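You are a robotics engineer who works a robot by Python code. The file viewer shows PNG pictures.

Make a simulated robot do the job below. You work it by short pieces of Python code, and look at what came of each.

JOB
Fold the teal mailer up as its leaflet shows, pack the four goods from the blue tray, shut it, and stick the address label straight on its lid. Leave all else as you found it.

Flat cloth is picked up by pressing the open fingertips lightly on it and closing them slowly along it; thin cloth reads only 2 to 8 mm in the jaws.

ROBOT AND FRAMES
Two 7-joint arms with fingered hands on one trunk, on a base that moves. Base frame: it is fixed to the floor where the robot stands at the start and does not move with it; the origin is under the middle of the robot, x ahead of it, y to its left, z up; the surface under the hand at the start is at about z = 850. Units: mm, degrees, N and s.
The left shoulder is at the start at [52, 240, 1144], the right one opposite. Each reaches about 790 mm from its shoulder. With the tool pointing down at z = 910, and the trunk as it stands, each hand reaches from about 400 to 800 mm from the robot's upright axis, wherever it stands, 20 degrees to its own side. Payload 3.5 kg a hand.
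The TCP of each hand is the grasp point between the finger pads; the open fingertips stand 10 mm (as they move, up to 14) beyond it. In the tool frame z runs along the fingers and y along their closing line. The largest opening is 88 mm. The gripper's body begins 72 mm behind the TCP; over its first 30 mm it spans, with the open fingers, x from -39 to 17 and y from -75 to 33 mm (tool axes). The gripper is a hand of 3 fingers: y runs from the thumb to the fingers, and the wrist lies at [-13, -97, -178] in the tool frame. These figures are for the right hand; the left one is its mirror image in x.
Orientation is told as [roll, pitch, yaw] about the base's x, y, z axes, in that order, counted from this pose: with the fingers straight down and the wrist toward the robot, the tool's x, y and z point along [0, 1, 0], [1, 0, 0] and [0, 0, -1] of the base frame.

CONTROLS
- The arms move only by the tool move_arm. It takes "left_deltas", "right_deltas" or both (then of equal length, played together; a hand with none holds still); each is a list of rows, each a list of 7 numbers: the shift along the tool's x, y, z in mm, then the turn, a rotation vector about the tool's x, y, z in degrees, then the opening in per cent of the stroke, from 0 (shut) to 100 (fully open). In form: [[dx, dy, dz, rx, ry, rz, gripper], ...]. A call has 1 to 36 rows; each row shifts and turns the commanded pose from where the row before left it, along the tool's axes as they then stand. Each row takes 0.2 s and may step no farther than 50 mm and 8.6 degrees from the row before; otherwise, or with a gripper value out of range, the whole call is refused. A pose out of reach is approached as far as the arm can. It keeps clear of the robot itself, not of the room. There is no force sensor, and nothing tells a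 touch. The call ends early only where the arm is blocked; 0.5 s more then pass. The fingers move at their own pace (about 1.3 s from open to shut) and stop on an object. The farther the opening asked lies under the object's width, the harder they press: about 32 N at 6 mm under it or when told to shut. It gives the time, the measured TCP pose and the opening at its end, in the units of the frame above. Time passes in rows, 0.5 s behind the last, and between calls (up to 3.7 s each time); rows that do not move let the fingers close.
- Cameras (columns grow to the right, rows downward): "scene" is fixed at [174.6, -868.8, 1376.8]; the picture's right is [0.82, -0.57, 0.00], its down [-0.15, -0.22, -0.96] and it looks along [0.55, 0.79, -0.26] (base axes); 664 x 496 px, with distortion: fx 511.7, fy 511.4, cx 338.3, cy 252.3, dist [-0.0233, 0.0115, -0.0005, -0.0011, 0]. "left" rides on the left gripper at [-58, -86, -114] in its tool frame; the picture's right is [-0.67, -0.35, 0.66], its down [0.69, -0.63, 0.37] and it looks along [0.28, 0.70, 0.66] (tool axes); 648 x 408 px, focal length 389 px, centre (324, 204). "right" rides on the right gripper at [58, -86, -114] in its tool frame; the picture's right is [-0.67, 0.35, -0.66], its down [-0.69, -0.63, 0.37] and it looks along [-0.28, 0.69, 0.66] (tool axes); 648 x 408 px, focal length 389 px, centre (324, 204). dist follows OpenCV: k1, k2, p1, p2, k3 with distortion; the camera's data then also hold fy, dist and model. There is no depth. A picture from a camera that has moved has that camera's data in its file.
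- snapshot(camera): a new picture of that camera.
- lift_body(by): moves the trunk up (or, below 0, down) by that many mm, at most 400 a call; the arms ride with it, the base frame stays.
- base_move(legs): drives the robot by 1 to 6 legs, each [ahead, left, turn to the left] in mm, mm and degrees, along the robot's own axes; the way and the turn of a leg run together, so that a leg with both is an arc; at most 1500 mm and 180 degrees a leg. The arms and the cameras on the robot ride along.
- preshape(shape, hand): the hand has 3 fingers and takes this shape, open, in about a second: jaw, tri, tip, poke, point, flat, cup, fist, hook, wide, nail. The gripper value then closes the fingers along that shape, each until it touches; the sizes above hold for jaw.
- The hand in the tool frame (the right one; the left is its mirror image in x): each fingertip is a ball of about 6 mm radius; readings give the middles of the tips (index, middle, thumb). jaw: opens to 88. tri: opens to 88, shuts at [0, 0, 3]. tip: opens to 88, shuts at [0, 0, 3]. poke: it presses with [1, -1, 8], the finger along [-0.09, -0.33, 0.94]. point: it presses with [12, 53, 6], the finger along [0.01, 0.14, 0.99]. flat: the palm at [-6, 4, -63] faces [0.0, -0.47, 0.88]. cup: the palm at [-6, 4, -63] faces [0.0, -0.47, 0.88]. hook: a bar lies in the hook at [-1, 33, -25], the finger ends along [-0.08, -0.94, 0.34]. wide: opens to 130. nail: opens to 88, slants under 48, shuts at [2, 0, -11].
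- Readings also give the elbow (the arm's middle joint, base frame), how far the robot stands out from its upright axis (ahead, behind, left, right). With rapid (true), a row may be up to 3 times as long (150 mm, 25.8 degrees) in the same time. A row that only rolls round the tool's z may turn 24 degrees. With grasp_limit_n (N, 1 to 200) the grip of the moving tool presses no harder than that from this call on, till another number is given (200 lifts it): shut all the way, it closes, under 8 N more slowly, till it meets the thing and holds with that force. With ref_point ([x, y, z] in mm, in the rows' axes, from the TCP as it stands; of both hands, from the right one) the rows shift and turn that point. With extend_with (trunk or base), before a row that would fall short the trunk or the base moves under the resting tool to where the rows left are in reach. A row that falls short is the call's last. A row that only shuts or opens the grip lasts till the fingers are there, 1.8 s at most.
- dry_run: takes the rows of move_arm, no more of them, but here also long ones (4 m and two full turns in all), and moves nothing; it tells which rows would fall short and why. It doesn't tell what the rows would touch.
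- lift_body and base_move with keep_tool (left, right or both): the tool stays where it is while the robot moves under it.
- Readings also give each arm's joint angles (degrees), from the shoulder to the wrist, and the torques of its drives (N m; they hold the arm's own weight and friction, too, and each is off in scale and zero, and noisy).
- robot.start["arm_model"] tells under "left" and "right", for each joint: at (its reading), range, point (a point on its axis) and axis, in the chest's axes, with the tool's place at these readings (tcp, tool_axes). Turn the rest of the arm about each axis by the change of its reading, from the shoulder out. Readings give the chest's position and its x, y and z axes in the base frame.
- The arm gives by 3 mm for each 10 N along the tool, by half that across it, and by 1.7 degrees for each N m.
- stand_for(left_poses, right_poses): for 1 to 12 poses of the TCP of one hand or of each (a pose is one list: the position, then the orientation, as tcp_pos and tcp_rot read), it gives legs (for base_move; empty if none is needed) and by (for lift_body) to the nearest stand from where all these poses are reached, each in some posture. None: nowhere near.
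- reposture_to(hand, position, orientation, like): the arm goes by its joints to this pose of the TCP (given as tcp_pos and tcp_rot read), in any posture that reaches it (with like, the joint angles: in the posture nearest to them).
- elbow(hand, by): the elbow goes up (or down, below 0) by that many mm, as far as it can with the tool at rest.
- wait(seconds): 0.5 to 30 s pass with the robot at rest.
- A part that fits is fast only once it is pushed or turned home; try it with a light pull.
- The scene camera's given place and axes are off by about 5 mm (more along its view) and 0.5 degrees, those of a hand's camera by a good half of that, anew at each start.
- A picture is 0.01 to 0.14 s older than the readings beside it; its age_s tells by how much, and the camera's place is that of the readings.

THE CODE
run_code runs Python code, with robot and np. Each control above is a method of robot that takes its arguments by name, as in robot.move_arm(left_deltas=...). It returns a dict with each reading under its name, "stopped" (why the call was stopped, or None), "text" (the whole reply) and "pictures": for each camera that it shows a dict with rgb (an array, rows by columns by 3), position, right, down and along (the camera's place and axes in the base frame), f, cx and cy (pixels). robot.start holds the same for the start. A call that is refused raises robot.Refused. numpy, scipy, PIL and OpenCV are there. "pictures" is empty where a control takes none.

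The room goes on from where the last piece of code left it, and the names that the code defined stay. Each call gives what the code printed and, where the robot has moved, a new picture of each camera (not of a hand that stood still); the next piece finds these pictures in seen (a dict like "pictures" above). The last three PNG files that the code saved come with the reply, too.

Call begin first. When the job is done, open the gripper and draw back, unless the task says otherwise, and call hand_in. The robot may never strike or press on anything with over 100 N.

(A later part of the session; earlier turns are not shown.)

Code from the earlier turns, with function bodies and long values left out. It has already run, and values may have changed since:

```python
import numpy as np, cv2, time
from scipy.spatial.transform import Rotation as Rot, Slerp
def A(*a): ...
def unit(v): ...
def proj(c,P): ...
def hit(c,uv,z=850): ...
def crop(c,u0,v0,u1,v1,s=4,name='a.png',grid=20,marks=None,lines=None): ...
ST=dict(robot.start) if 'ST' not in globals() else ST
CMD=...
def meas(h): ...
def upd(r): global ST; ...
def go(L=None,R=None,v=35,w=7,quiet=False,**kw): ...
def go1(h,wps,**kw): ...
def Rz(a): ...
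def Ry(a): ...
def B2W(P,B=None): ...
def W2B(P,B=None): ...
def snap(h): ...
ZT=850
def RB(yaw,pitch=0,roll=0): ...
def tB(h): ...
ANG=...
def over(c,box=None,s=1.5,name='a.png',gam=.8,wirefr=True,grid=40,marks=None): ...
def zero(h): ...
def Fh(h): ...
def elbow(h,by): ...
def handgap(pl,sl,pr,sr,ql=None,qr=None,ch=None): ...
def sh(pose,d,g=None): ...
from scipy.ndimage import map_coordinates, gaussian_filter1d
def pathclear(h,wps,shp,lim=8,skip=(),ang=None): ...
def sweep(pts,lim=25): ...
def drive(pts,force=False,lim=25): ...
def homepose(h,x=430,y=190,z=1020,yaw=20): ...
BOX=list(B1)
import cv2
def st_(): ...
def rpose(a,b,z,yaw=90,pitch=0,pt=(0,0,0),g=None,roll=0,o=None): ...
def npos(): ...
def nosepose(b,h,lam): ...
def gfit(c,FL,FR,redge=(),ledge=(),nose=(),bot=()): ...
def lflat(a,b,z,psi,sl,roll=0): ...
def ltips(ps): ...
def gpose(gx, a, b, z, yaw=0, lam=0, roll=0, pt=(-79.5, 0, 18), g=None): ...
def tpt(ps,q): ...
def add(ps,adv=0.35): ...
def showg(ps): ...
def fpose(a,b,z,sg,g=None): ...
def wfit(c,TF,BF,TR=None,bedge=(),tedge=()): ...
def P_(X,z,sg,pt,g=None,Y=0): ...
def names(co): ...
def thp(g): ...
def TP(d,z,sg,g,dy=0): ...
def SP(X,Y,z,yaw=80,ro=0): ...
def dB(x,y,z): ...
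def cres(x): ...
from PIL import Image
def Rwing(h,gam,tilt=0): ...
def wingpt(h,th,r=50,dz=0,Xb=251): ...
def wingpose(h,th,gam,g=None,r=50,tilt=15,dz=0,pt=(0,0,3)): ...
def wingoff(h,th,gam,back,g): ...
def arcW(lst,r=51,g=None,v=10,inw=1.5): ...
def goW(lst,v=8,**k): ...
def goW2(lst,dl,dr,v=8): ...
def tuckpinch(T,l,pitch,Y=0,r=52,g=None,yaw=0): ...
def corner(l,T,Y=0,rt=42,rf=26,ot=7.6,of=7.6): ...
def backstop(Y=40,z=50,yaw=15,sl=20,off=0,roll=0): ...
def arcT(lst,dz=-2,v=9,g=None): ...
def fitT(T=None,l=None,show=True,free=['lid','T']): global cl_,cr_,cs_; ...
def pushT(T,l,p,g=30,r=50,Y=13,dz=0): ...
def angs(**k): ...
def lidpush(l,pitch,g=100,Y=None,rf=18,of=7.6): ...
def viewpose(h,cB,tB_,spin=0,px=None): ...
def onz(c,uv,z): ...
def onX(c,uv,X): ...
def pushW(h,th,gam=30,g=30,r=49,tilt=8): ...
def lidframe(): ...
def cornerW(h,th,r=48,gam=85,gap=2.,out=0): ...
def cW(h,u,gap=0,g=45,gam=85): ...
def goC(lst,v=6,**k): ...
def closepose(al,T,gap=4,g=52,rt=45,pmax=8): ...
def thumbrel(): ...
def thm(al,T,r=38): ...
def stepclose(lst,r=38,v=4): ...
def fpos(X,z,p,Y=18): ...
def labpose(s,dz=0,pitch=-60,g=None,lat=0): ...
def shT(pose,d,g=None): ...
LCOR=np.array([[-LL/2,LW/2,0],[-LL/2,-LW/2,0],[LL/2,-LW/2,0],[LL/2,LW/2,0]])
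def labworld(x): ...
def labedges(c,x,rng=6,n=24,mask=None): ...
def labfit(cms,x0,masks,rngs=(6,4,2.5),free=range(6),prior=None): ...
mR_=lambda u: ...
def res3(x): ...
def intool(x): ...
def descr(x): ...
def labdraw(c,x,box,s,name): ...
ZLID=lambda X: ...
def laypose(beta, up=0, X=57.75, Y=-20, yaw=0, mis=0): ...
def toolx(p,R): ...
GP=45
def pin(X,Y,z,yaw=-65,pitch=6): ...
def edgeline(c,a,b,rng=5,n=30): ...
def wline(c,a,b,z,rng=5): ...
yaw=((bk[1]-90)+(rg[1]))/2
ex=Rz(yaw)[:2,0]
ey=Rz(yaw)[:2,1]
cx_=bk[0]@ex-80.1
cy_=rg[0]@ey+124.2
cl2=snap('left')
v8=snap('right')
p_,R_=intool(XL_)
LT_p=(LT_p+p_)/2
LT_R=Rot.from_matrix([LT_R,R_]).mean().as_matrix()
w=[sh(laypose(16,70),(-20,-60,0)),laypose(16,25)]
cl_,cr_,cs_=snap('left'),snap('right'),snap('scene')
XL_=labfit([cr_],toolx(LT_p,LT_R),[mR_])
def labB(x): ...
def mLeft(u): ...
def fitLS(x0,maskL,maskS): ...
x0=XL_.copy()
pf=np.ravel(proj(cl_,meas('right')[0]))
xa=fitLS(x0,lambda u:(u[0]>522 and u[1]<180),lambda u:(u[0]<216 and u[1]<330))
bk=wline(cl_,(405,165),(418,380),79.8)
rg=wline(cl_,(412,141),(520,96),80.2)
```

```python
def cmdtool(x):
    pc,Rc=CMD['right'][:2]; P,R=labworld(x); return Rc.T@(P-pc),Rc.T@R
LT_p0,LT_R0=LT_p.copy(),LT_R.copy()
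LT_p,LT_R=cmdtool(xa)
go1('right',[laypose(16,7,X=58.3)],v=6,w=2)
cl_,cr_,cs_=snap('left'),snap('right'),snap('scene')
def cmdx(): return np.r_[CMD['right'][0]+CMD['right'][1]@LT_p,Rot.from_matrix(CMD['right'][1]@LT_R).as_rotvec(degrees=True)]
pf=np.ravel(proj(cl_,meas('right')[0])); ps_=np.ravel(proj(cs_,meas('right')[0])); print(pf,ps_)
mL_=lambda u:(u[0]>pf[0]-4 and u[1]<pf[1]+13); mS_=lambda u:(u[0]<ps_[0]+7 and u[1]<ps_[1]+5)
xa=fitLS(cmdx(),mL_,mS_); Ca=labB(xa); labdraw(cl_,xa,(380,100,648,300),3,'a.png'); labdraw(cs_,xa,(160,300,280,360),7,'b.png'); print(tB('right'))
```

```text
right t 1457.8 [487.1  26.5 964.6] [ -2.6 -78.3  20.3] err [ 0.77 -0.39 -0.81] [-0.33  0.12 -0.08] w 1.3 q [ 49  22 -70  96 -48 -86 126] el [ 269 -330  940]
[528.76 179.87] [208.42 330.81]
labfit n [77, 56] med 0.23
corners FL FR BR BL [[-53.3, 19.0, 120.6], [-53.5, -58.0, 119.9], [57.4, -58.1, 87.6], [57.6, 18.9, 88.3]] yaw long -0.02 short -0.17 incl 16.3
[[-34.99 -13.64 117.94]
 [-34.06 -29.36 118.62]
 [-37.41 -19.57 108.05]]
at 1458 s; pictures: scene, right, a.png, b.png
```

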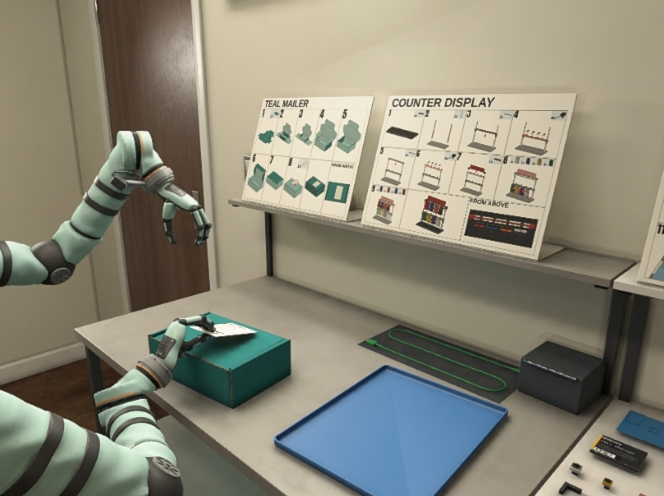

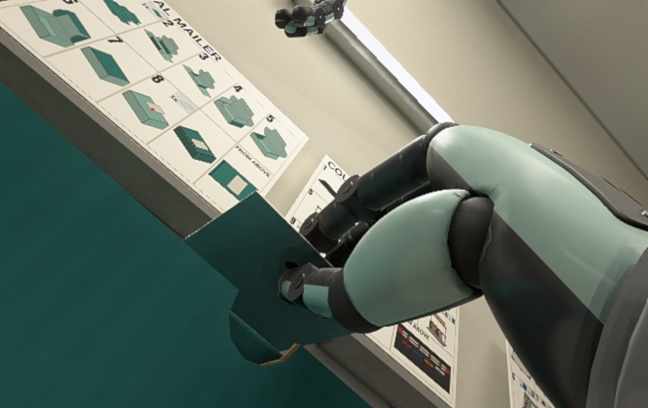

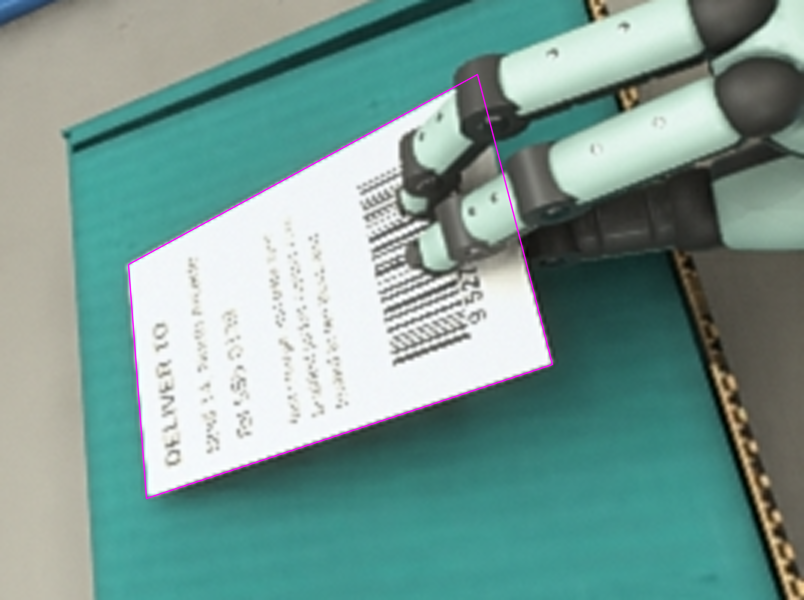

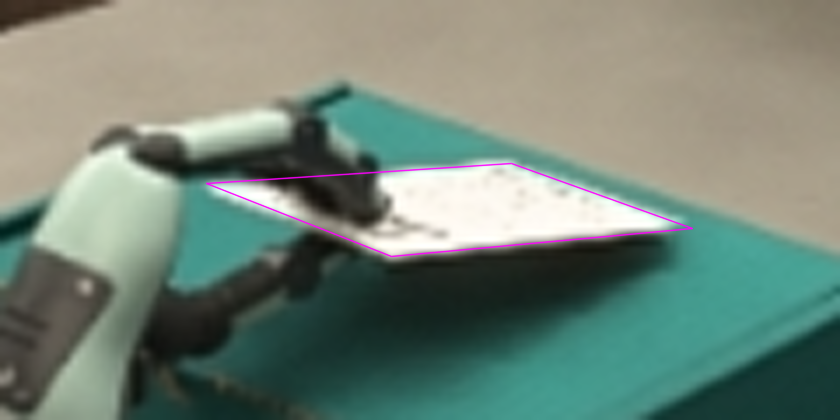

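```python
go1('right',[sh(CMD['right'],(0.4,0,-8.2))],v=2.5)
lp=pin(49,-20,101,-60,6)
print(pathclear('left',[pin(49,0,150,-60,6),lp],GP),handgap(lp,GP,CMD['right'],0))
go1('left',[pin(49,0,150,-60,6),lp],v=15); print(tB('left'))
cl_,cr_,cs_=snap('left'),snap('right'),snap('scene')
xa=cmdx(); labB(xa); labdraw(cl_,xa,(250,0,648,408),2.2,'a.png'); labdraw(cs_,xa,(160,290,280,360),7,'b.png')
```

```text
right t 1458.9 [485.8  26.6 955.5] [ -2.6 -78.3  20.3] err [-0.91 -0.43 -1.71] [-0.33  0.12 -0.08] w 1.3 q [ 49  21 -70  94 -49 -86 127] el [ 263 -329  938]
({}, 'margin 26') (55, 'thumb', 'index')
left t 1462.1 [547.5  71.3 955.8] [  0.    6.  -40.7] err [-1.14  1.36 -0.41] [-0.    0.    0.05] w 39.1 q [  65   12  -10   72   75 -114   20] el [ 247  204 1014]
[[ 42.76 -21.78 100.07]
 [ 54.45 -13.82  98.77]
 [ 20.51  25.87 106.68]]
corners FL FR BR BL [[-52.3, 18.5, 111.2], [-52.3, -58.5, 111.2], [58.7, -58.5, 79.4], [58.7, 18.5, 79.4]] yaw long 0.00 short 0.00 incl 16.0
at 1462 s; pictures: scene, right, left, a.png, b.png
```

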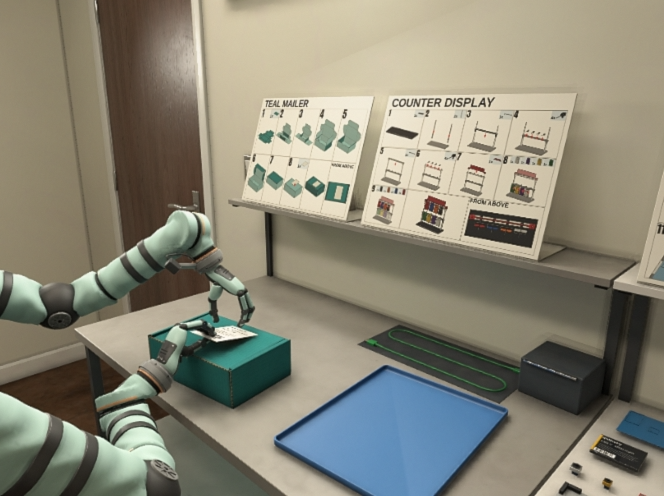

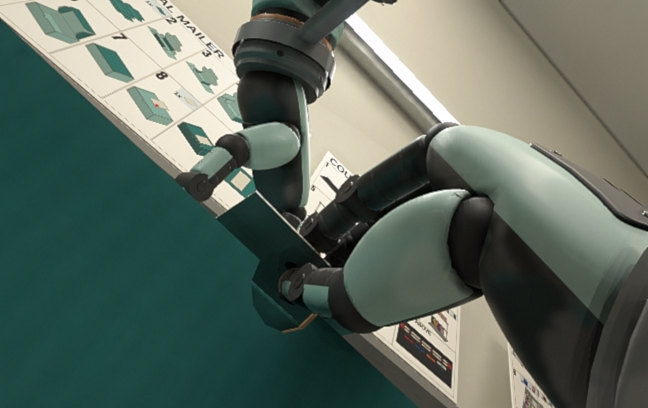

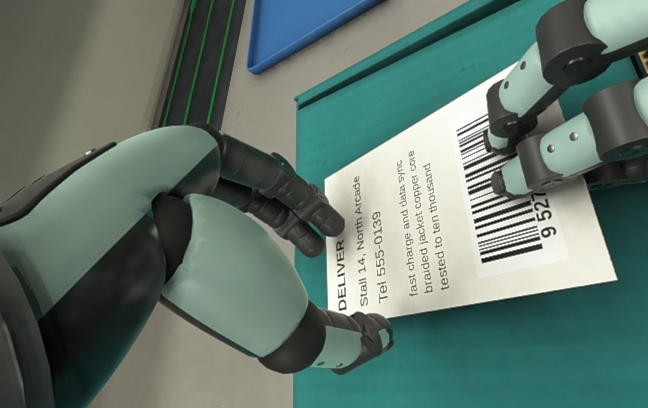

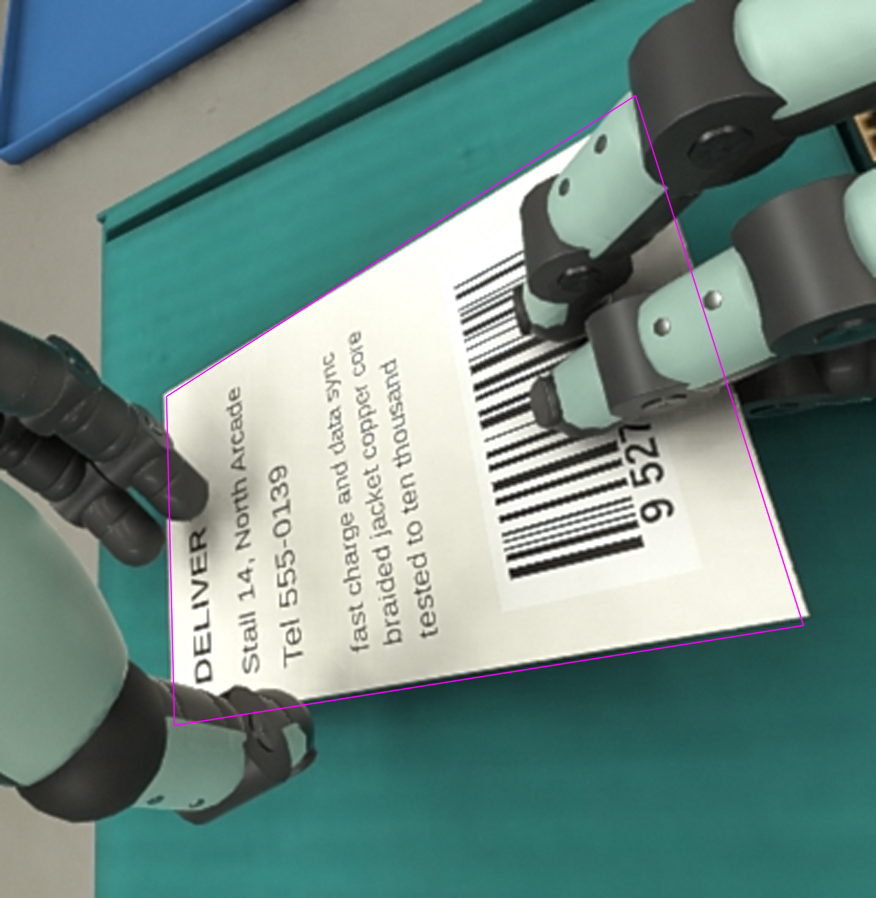

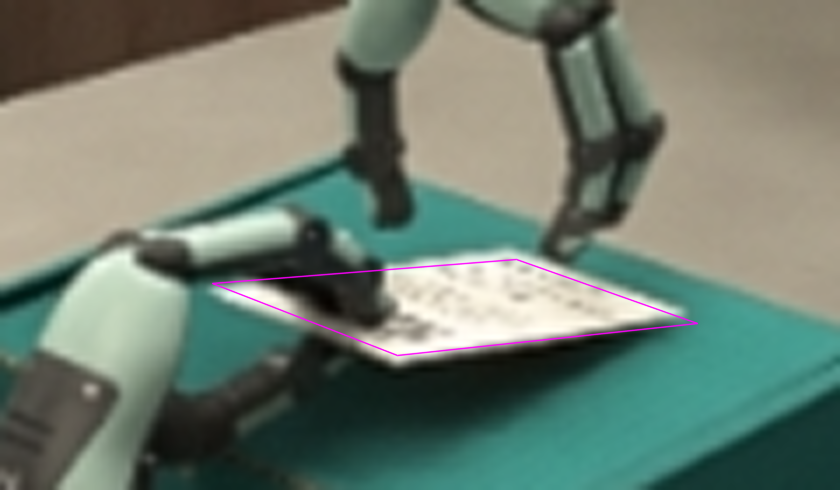

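```python
go1('left',[[CMD['left'][0]+A(0,0,-5),None,None]],v=3,quiet=True); zero('left')
for i in range(8):
    go1('left',[[CMD['left'][0]+A(0,0,-1.3),None,None]],quiet=True); f=Fh('left'); print(tB('left')[:2,2],f)
    if f[2]>3.5: break
cl_=snap('left'); labdraw(cl_,xa,(250,0,648,408),2.2,'a.png'); print(tB('right'))
```

```text
[92.17 90.87] [0.15 0.04 0.15]
[92.47 91.71] [0.3  0.13 1.97]
[92.47 91.71] [ 0.68 -0.06  2.89]
[92.12 90.08] [-1.11  1.19  7.15]
[[-35.33 -15.14 108.39]
 [-35.7  -29.13 109.62]
 [-39.01 -19.32  99.05]]
at 1465 s; pictures: scene, left, a.png
```

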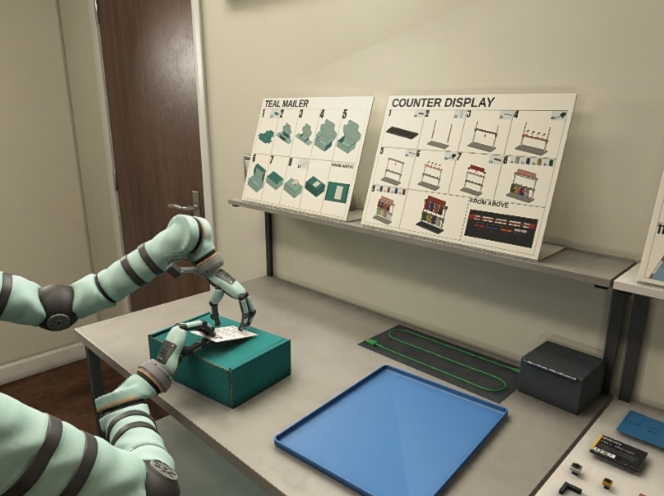

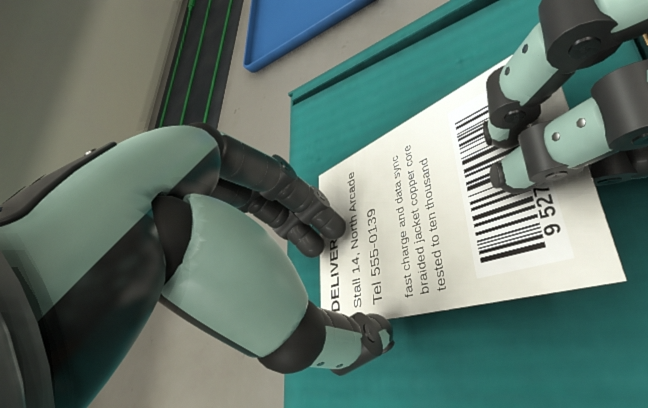

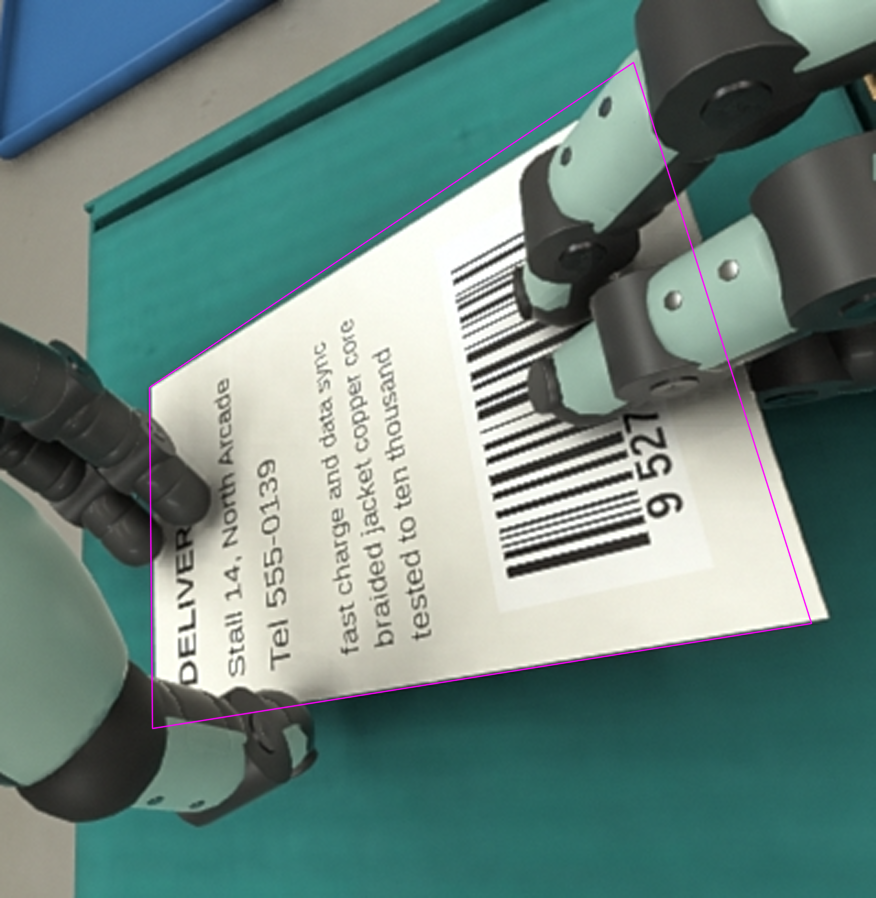

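```python
go1('right',[sh(CMD['right'],(0,0,2),8),sh(CMD['right'],(0,0,3.5),16)],v=2,quiet=True); print(tB('right'),Fh('left'))
c1_=snap('left')
go(L=[[CMD['left'][0]+A(0,0,-0.5),None,None],[CMD['left'][0]+A(0,0,-3),None,None]],R=[sh(CMD['right'],(-13,0,0)),sh(CMD['right'],(-28,0,0))],v=3,quiet=True)
print(tB('right'),tB('left'),Fh('left'))
cl_,cs_=snap('left'),snap('scene')
XT_=np.r_[B2W(A(1,-20,ZLID(1)+1)),Rot.from_matrix(Rz(BOX[2])@Ry(-1)).as_rotvec(degrees=True)]
labdraw(c1_,xa,(250,0,648,408),1.6,'c.png'); labdraw(cl_,XT_,(250,0,648,408),2.2,'a.png'); labdraw(cs_,XT_,(160,290,280,360),7,'b.png')
```

```text
[[-32.37 -14.2  117.81]
 [-34.42 -29.04 119.39]
 [-38.01 -19.13  96.01]] [-1.5   1.95  7.1 ]
[[-61.45 -12.75 121.94]
 [-61.72 -28.54 123.16]
 [-67.19 -18.32  96.18]] [[ 42.68 -20.67  87.63]
 [ 55.12 -14.62  87.52]
 [ 21.13  25.55  93.19]] [0.04 0.68 4.33]
at 1468 s; pictures: scene, right, left, c.png, a.png, b.png
```

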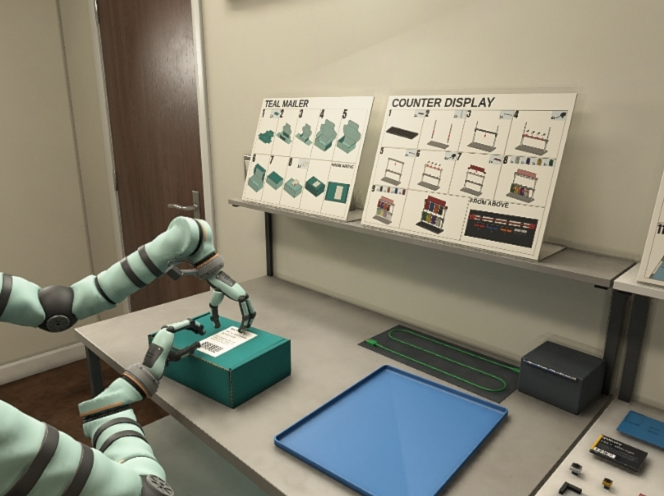

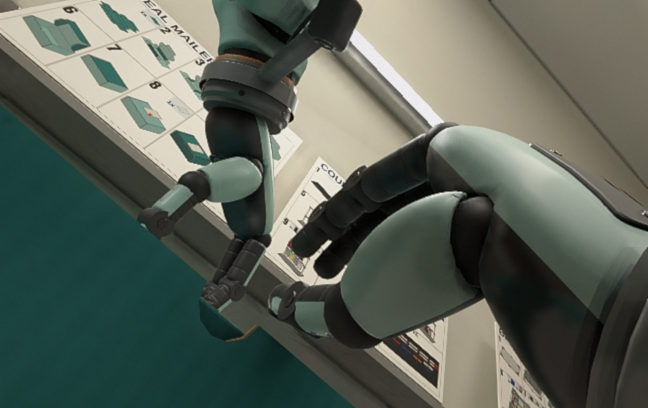

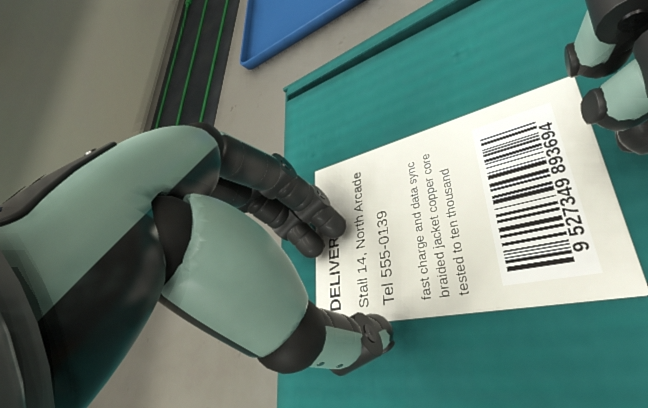

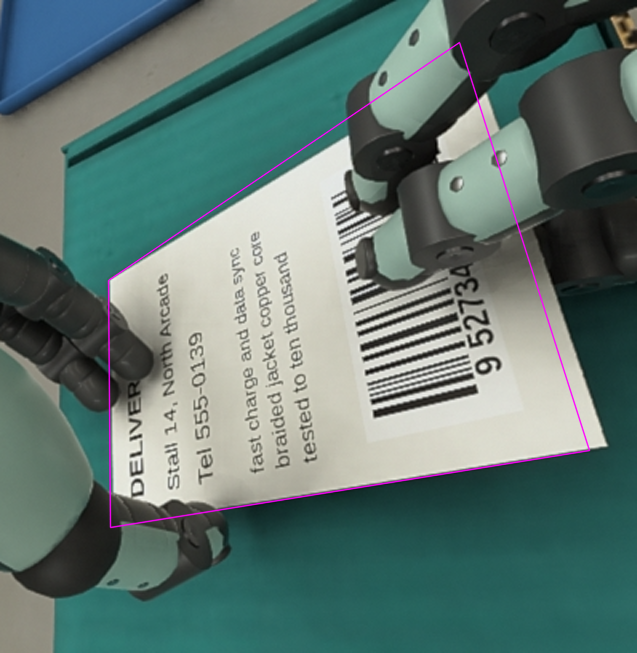

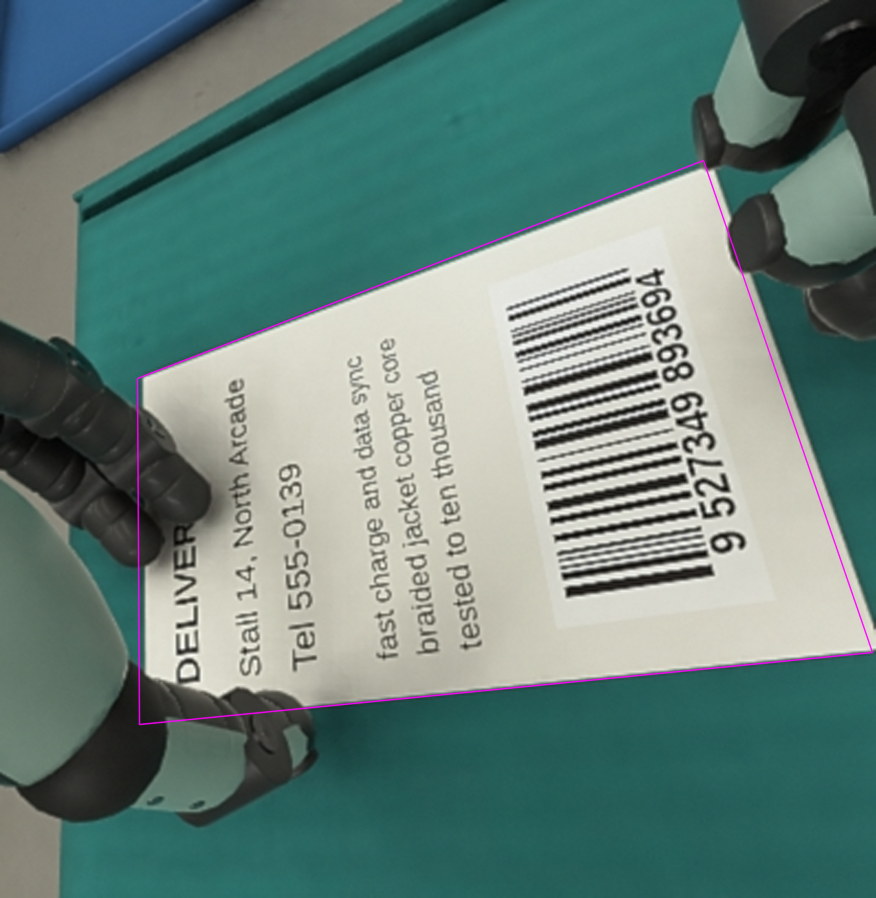

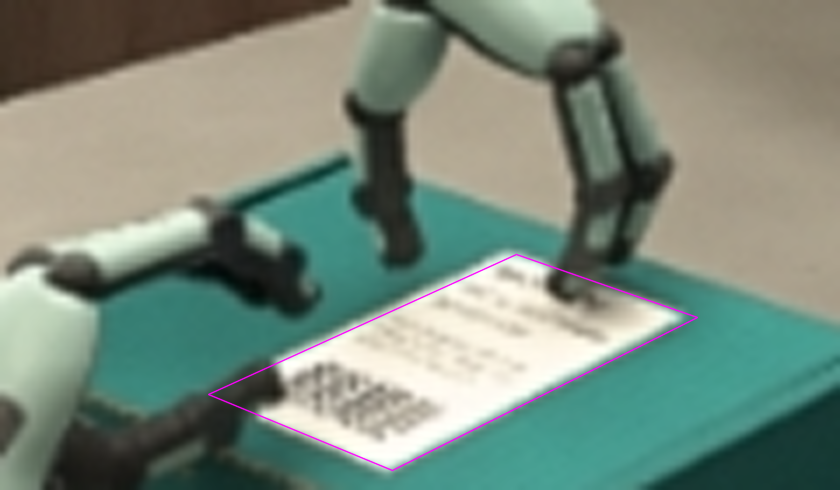

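```python
w=[sh(CMD['right'],(-45,-10,15)),sh(CMD['right'],(-80,-130,110),40)]; w[1][1]=RB(10,-50)
go1('right',w,v=20,quiet=True,grasp_limit_n=200)
def dab(X,Y,F=11,hold=1.2):
    z0=ZLID(X)+1+6.6
    go1('left',[pin(X,Y,z0+14,-60,6),pin(X,Y,z0+3,-60,6)],v=12,quiet=True); zero('left'); 
    for i in range(9):
        go1('left',[[CMD['left'][0]+A(0,0,-1.6),None,None]],quiet=True); f=Fh('left')
        if f[2]>F: break
    upd(robot.wait(seconds=hold)); print((X,Y),tB('left').round(1).tolist(),Fh('left'))
    go1('left',[[CMD['left'][0]+A(0,0,20),None,None]],v=5,quiet=True)
go1('left',[[CMD['left'][0]+A(0,0,-2),None,None]],quiet=True); upd(robot.wait(seconds=1)); print(Fh('left'))
go1('left',[[CMD['left'][0]+A(0,0,20),None,None]],v=4,quiet=True)
c1_=snap('left'); labdraw(c1_,XT_,(250,0,648,408),1.6,'c.png')
dab(0,-20,12,2)
cl_=snap('left'); labdraw(cl_,XT_,(200,0,648,408),1.6,'a.png')
```

```text
Traceback (most recent call last):
  File "code333", line 2, in <module>
    go1('right',w,v=20,quiet=True,grasp_limit_n=200)
    ~~~^^^^^^^^^^^^^^^^^^^^^^^^^^^^^^^^^^^^^^^^^^^^^
  File "code30", line 11, in play
    if not t.startswith('every'): raise Halt('dry run: '+t[:400])
                                  ^^^^^^^^^^^^^^^^^^^^^^^^^^^^^^^
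Halt: dry run: right hand would fall short: row 11 (row 11: joint 4 at its end (1 is at the shoulder); short by 18.0 mm and 4.0 degrees; another posture of the arm reaches the last pose; with extend_with the robot looks for a place from which the rows are in reach)
right fingertips at the last pose, as now bent (base frame): [[434.0, -122.0, 1077.0], [442.0, -135.0, 1078.0], [421.0, -135.0, 1058.0]]
at 1468 s; pictures: scene
```

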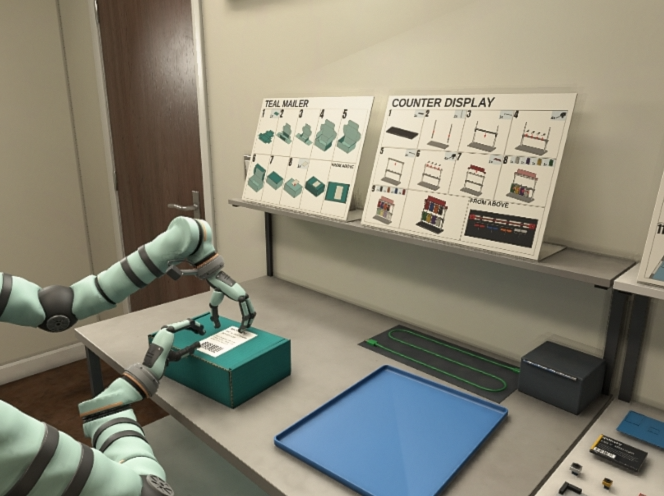

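```python
w=[sh(CMD['right'],(-35,-10,18)),sh(CMD['right'],(-35,-100,80),40),sh(CMD['right'],(-10,-230,120),40)]; w[2][1]=RB(10,-50)
print(pathclear('right',w,40,lim=10))
go1('right',w,v=20,grasp_limit_n=200)
def dab(X,Y,F=11,hold=1.2):
    z0=ZLID(X)+1+6.6
    go1('left',[pin(X,Y,z0+14,-60,6),pin(X,Y,z0+3,-60,6)],v=12,quiet=True); zero('left'); 
    for i in range(9):
        go1('left',[[CMD['left'][0]+A(0,0,-1.6),None,None]],quiet=True); f=Fh('left')
        if f[2]>F: break
    upd(robot.wait(seconds=hold)); print((X,Y),tB('left').round(1).tolist(),Fh('left'))
    go1('left',[[CMD['left'][0]+A(0,0,20),None,None]],v=5,quiet=True)
go1('left',[[CMD['left'][0]+A(0,0,-2),None,None]],quiet=True); upd(robot.wait(seconds=1)); print(Fh('left'))
go1('left',[[CMD['left'][0]+A(0,0,20),None,None]],v=4,quiet=True)
c1_=snap('left'); labdraw(c1_,XT_,(250,0,648,408),1.6,'c.png')
dab(0,-20,12,2)
cl_=snap('left'); labdraw(cl_,XT_,(150,0,648,408),1.6,'a.png')
```

```text
({'thumb-F': (3.0, 0.0), 'thumb-lid': (3.0, 0.0), 'thumb-T': (5.0, 0.0)}, 'margin 11')
right t 1472.3 [ 525.4 -201.7 1079.4] [  0.3 -50.   28.8] err [-1.27  0.94 -1.31] [ 0.17  0.09 -0.22] w 34.3 q [ 57  84 -54 130   4 -45 109] el [ 221 -560 1158]
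[-1.78  1.39  6.41]
(0, -20) [[-6.0, -23.1, 85.4], [6.8, -16.8, 86.8], [-27.3, 23.6, 92.2]] [-1.21  1.9  13.94]
at 1483 s; pictures: scene, right, left, c.png, a.png
```

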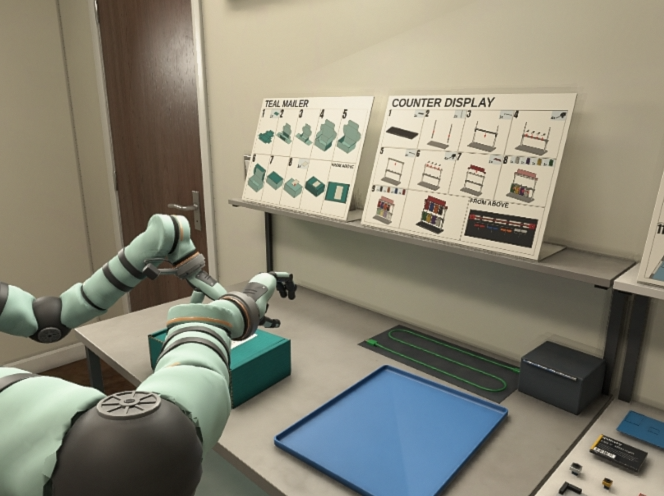

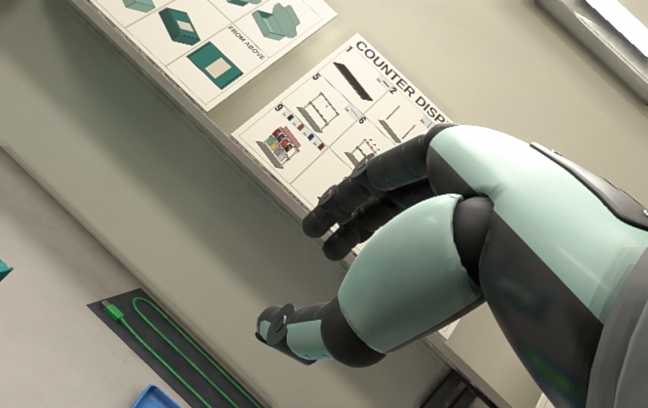

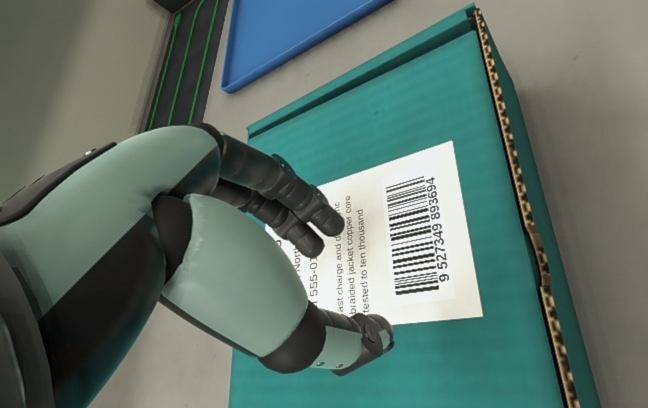

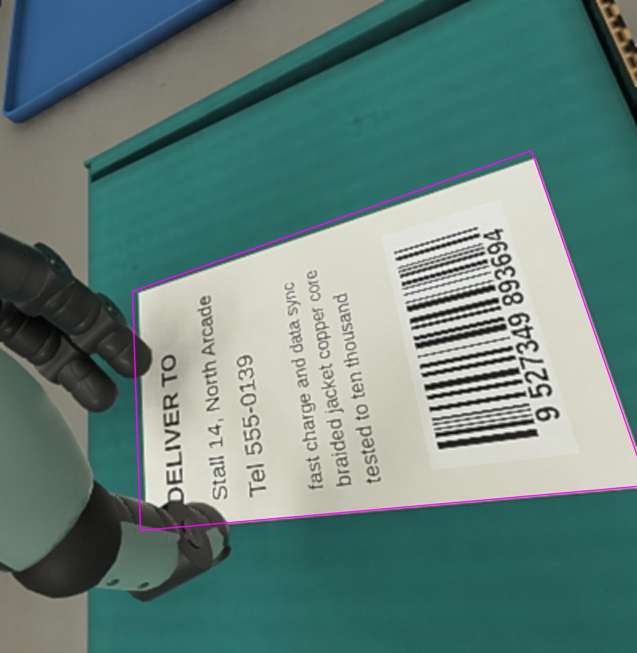

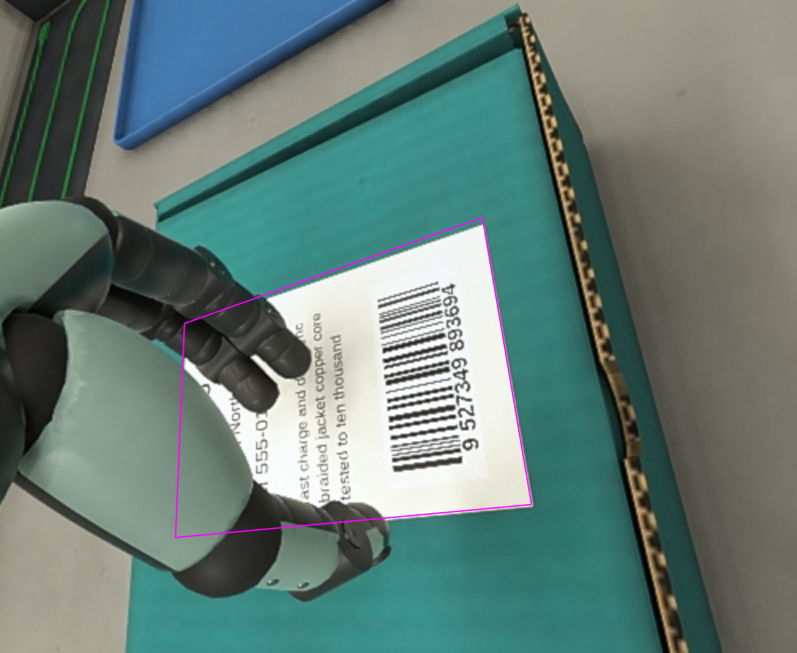

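```python
for X,Y in [(-43,-20),(-43,-46),(-20,-46),(0,-46),(43,-46),(43,-20),(43,6),(20,6),(0,6),(-43,6)]:
    dab(X,Y,10,1.0)
cl_=snap('left'); labdraw(cl_,XT_,(0,0,648,408),1.6,'a.png')
```

```text
(-43, -20) [[-49.3, -24.1, 83.9], [-38.0, -16.7, 83.5], [-71.1, 23.6, 89.6]] [-1.9   2.   12.66]
(-43, -46) [[-47.2, -50.7, 83.9], [-35.4, -42.6, 84.8], [-69.0, -2.6, 90.3]] [-1.64  1.43 11.16]
(-20, -46) [[-23.6, -48.5, 83.3], [-11.8, -41.4, 84.4], [-45.4, -2.7, 90.8]] [-0.47 -0.03 12.02]
(0, -46) [[-5.2, -49.1, 84.8], [8.1, -41.5, 84.4], [-26.1, -2.4, 91.7]] [ 0.18  0.23 10.78]
(43, -46) [[37.3, -49.7, 86.9], [50.5, -42.6, 86.9], [16.8, -4.1, 93.7]] [ 1.51  1.41 12.81]
(43, -20) [[39.3, -24.7, 87.1], [50.8, -18.4, 87.0], [16.8, 21.5, 93.7]] [-0.2   0.01 12.12]
(43, 6) [[37.6, 2.2, 87.7], [49.9, 9.7, 87.9], [15.8, 48.3, 94.6]] [-1.12  1.13 11.14]
(20, 6) [[14.9, 1.3, 85.1], [27.0, 9.7, 84.6], [-6.5, 48.3, 91.5]] [ 0.19  0.94 11.01]
(0, 6) [[-5.6, 1.0, 86.1], [7.0, 8.1, 85.3], [-26.9, 47.2, 92.1]] [-0.02  1.64 13.51]
(-43, 6) [[-47.1, 0.7, 83.1], [-34.6, 7.8, 83.5], [-68.4, 46.4, 89.0]] [-2.02  0.82 10.27]
at 1543 s; pictures: scene, left, a.png
```

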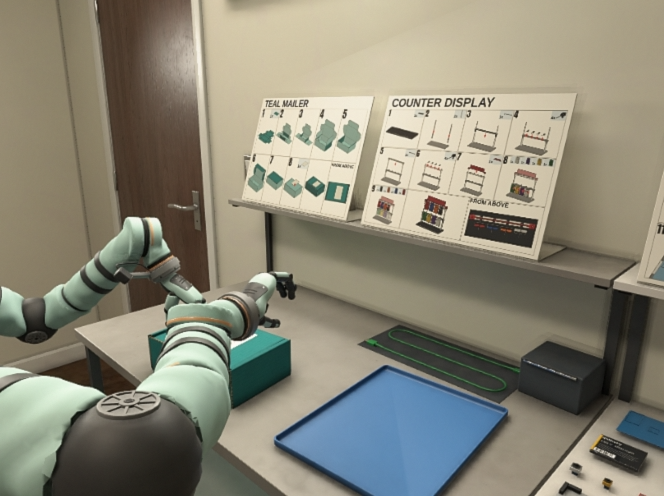

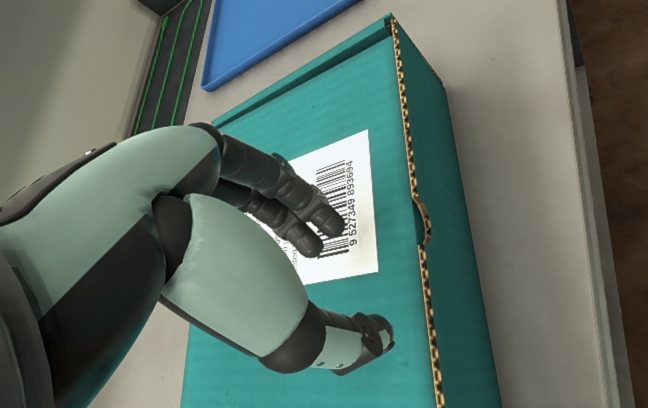

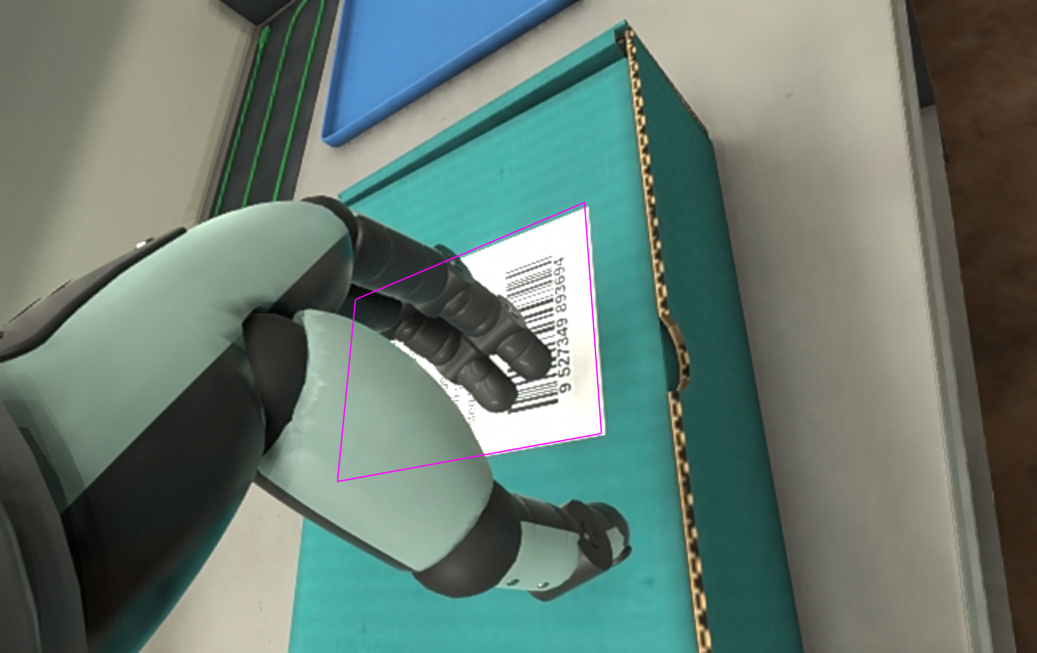

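```python
OV=pin(20,60,270,-60,0)
def overview(name):
    go1('left',[OV],v=30,quiet=True); upd(robot.wait(seconds=0.6)); c=snap('left')
    def ln(a,b,z,rng=4):
        ua,ub=np.ravel(proj(c,B2W(A(*a,z)))),np.ravel(proj(c,B2W(A(*b,z)))); m,an,sd=wline(c,ua,ub,z,rng)
        return W2B(A(*m,ZT),BOX)[:2].round(2),round((an-BOX[2]+45)%90-45,2)
    print('box back',ln((80.5,-100),(80.5,100),79.8),'box right',ln((70,-124.4),(-70,-124.4),80.2,2.5))
    print('label far',ln((58,-52),(58,12),80.8),'near',ln((-57,-52),(-57,12),78.5),'left',ln((50,18.7),(-50,18.7),79.6),'right',ln((50,-58),(-50,-58),79.6))
    crop(c,380,60,648,408,3,name); return c
o1=overview('a.png')
z0=ZLID(0)+1+6.6
go1('left',[pin(0,-20,z0+14,-60,6),pin(0,-20,z0+3,-60,6)],v=25,quiet=True); zero('left')
for i in range(9):
    go1('left',[[CMD['left'][0]+A(0,0,-1.0),None,None]],quiet=True); f=Fh('left')
    if f[2]>3: break
print(tB('left'),f)
go1('left',[sh(CMD['left'],(6,0,0))],v=2,quiet=True); print(tB('left'),Fh('left'))
go1('left',[[CMD['left'][0]+A(0,0,20),None,None]],v=5,quiet=True)
o2=overview('b.png')
```

```text
box back (array([80.08, 10.59]), np.float64(-0.1)) box right (array([  -5.37, -122.54]), np.float64(0.01))
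label far (array([ 57.24, -19.03]), np.float64(0.0)) near (array([-57.34, -18.97]), np.float64(-0.03)) left (array([-3.02, 20.43]), np.float64(-0.53)) right (array([ -2.32, -55.99]), np.float64(-1.03))
[[ -4.89 -22.91  85.  ]
 [  7.5  -16.96  85.24]
 [-26.11  22.73  91.11]] [ 1.29 -0.37  3.84]
[[  0.08 -25.05  85.83]
 [ 12.81 -17.52  87.81]
 [-20.62  21.06  92.35]] [-0.53 -0.07  2.1 ]
box back (array([79.3 , 15.16]), np.float64(-0.0)) box right (array([  -3.54, -124.14]), np.float64(0.04))
label far (array([ 56.61, -18.84]), np.float64(0.18)) near (array([-58.05, -19.  ]), np.float64(0.02)) left (array([-3.16, 19.12]), np.float64(-0.48)) right (array([ -3.01, -57.41]), np.float64(-0.95))
at 1555 s; pictures: scene, left, a.png, b.png
```

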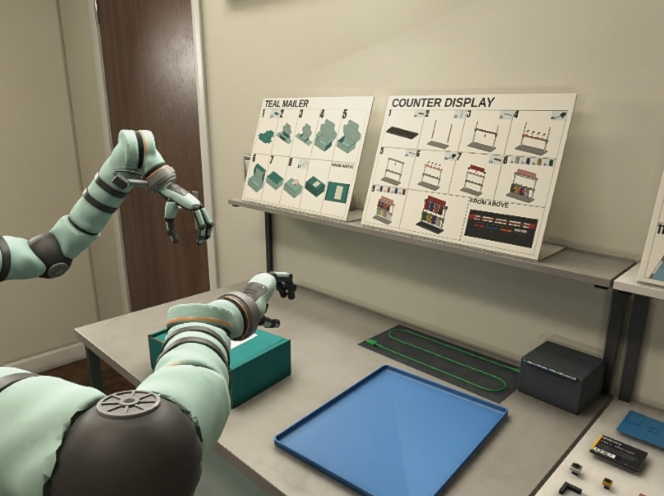

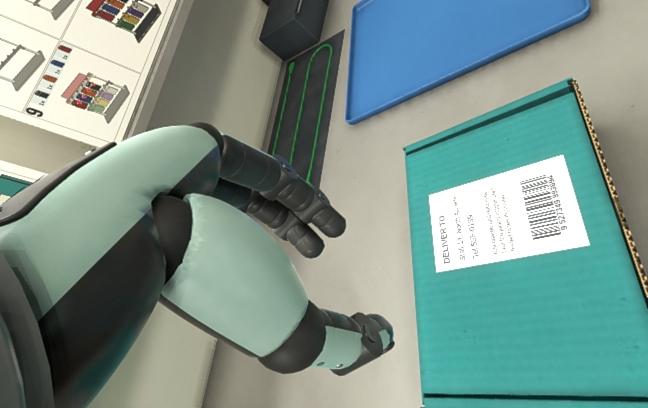

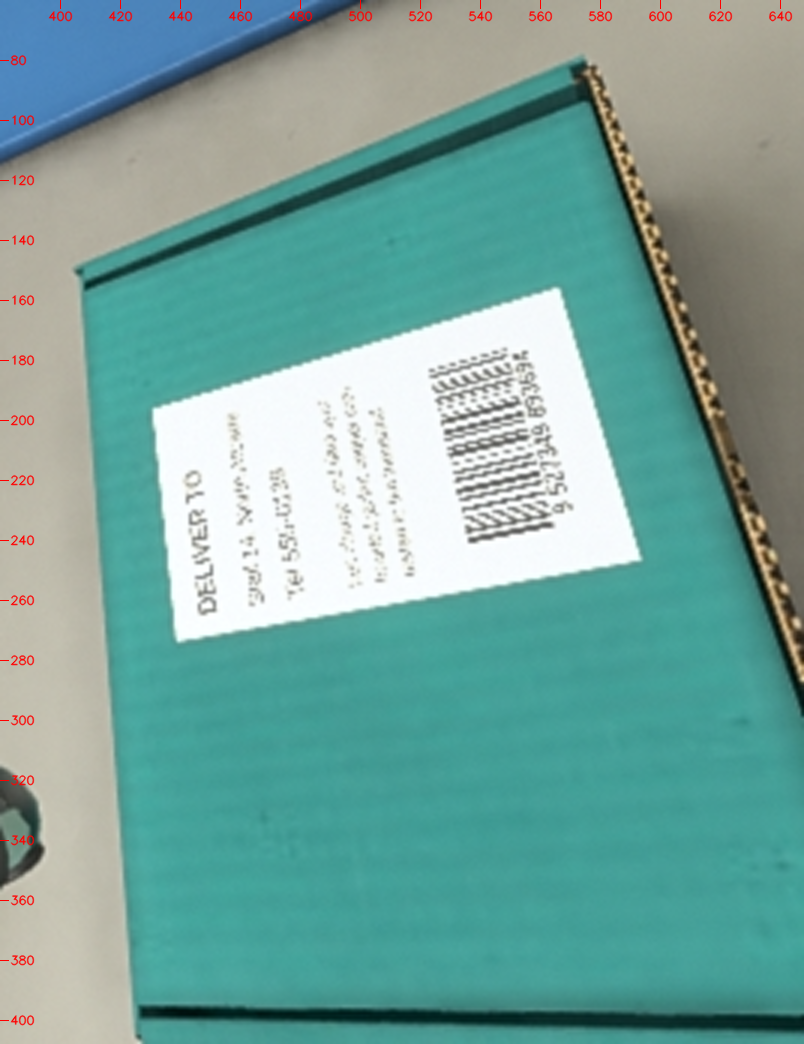

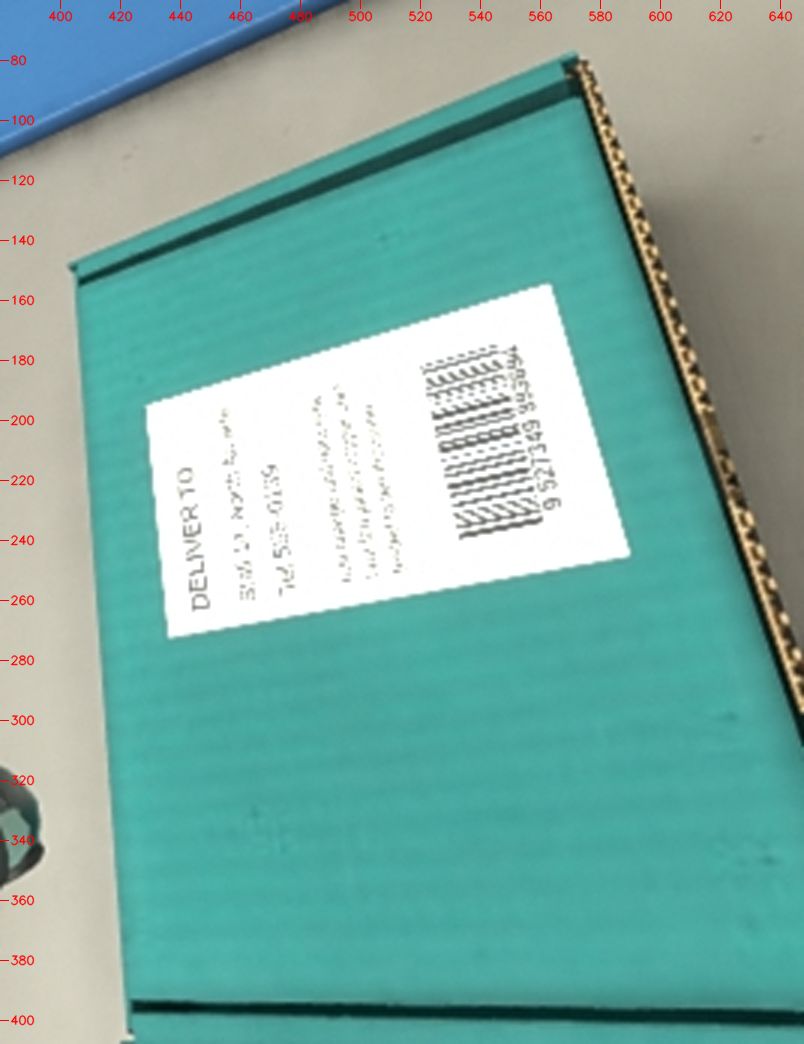

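```python
hr=homepose('right',440,280,1110,25); hl=homepose('left',430,280,1110,25); hr[2]=hl[2]=100
print(pathclear('right',[hr],100,lim=20), pathclear('left',[hl],100,lim=20))
go(L=[hl],R=[hr])
if ST['right_elbow'][2]>1150: elbow('right',-80)
print(sweep([(-720,-470,-3),(-720,-250,-15)],25))
drive([(-720,-470,-3),(-720,-250,-15)])
upd(robot.wait(seconds=5))
cs_=snap('scene'); s0=robot.start['pictures']['scene']['rgb']
Image.fromarray(np.hstack([s0,cs_['rgb']])).resize((1992,744),Image.LANCZOS).save('a.png')
crop(cs_,130,290,310,420,5,'b.png')
g0_=cv2.GaussianBlur(s0.astype(np.float32),(0,0),1); g1_=cv2.GaussianBlur(cs_['rgb'].astype(np.float32),(0,0),1)
k=np.median(g0_[60:250,380:640]/(g1_[60:250,380:640]+1),axis=(0,1))
Image.fromarray(np.clip(np.abs(g0_-g1_*k)*4,0,255).astype(np.uint8)).resize((1328,992)).save('c.png')
```

```text
({}, 'margin 12') ({}, 'margin 20')
left t 1557.4 [ 334.6  259.6 1107.2] [  0.2  -0.2 -16.1] err [ 0.4  -0.59 -2.8 ] [ 0.14 -0.25  0.1 ] w 85.0 q [  46   65    6  125  126 -129   71] el [  97  435 1083]
right t 1557.4 [ 427.4 -290.4 1109.6] [ 0.   0.2 33.7] err [-2.36  1.29 -0.4 ] [-0.11  0.17 -0.1 ] w 82.4 q [ 94 102 -67 125 118 -70  43] el [ 164 -569 1258]
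right t 1558.9 [ 428.8 -290.8 1108.9] [ 0.1  0.3 33.6] err [-0.96  0.89 -1.1 ] [-0.08  0.31 -0.2 ] w 82.4 q [ 52  90 -16 123 120 -91  52] el [ 194 -572 1185]
{}
robot (table) [-717.31 -255.03  -15.62] [506.0, 245.0, 568.0, 588.0]
at 1569 s; pictures: scene, right, left, a.png, b.png, c.png
```

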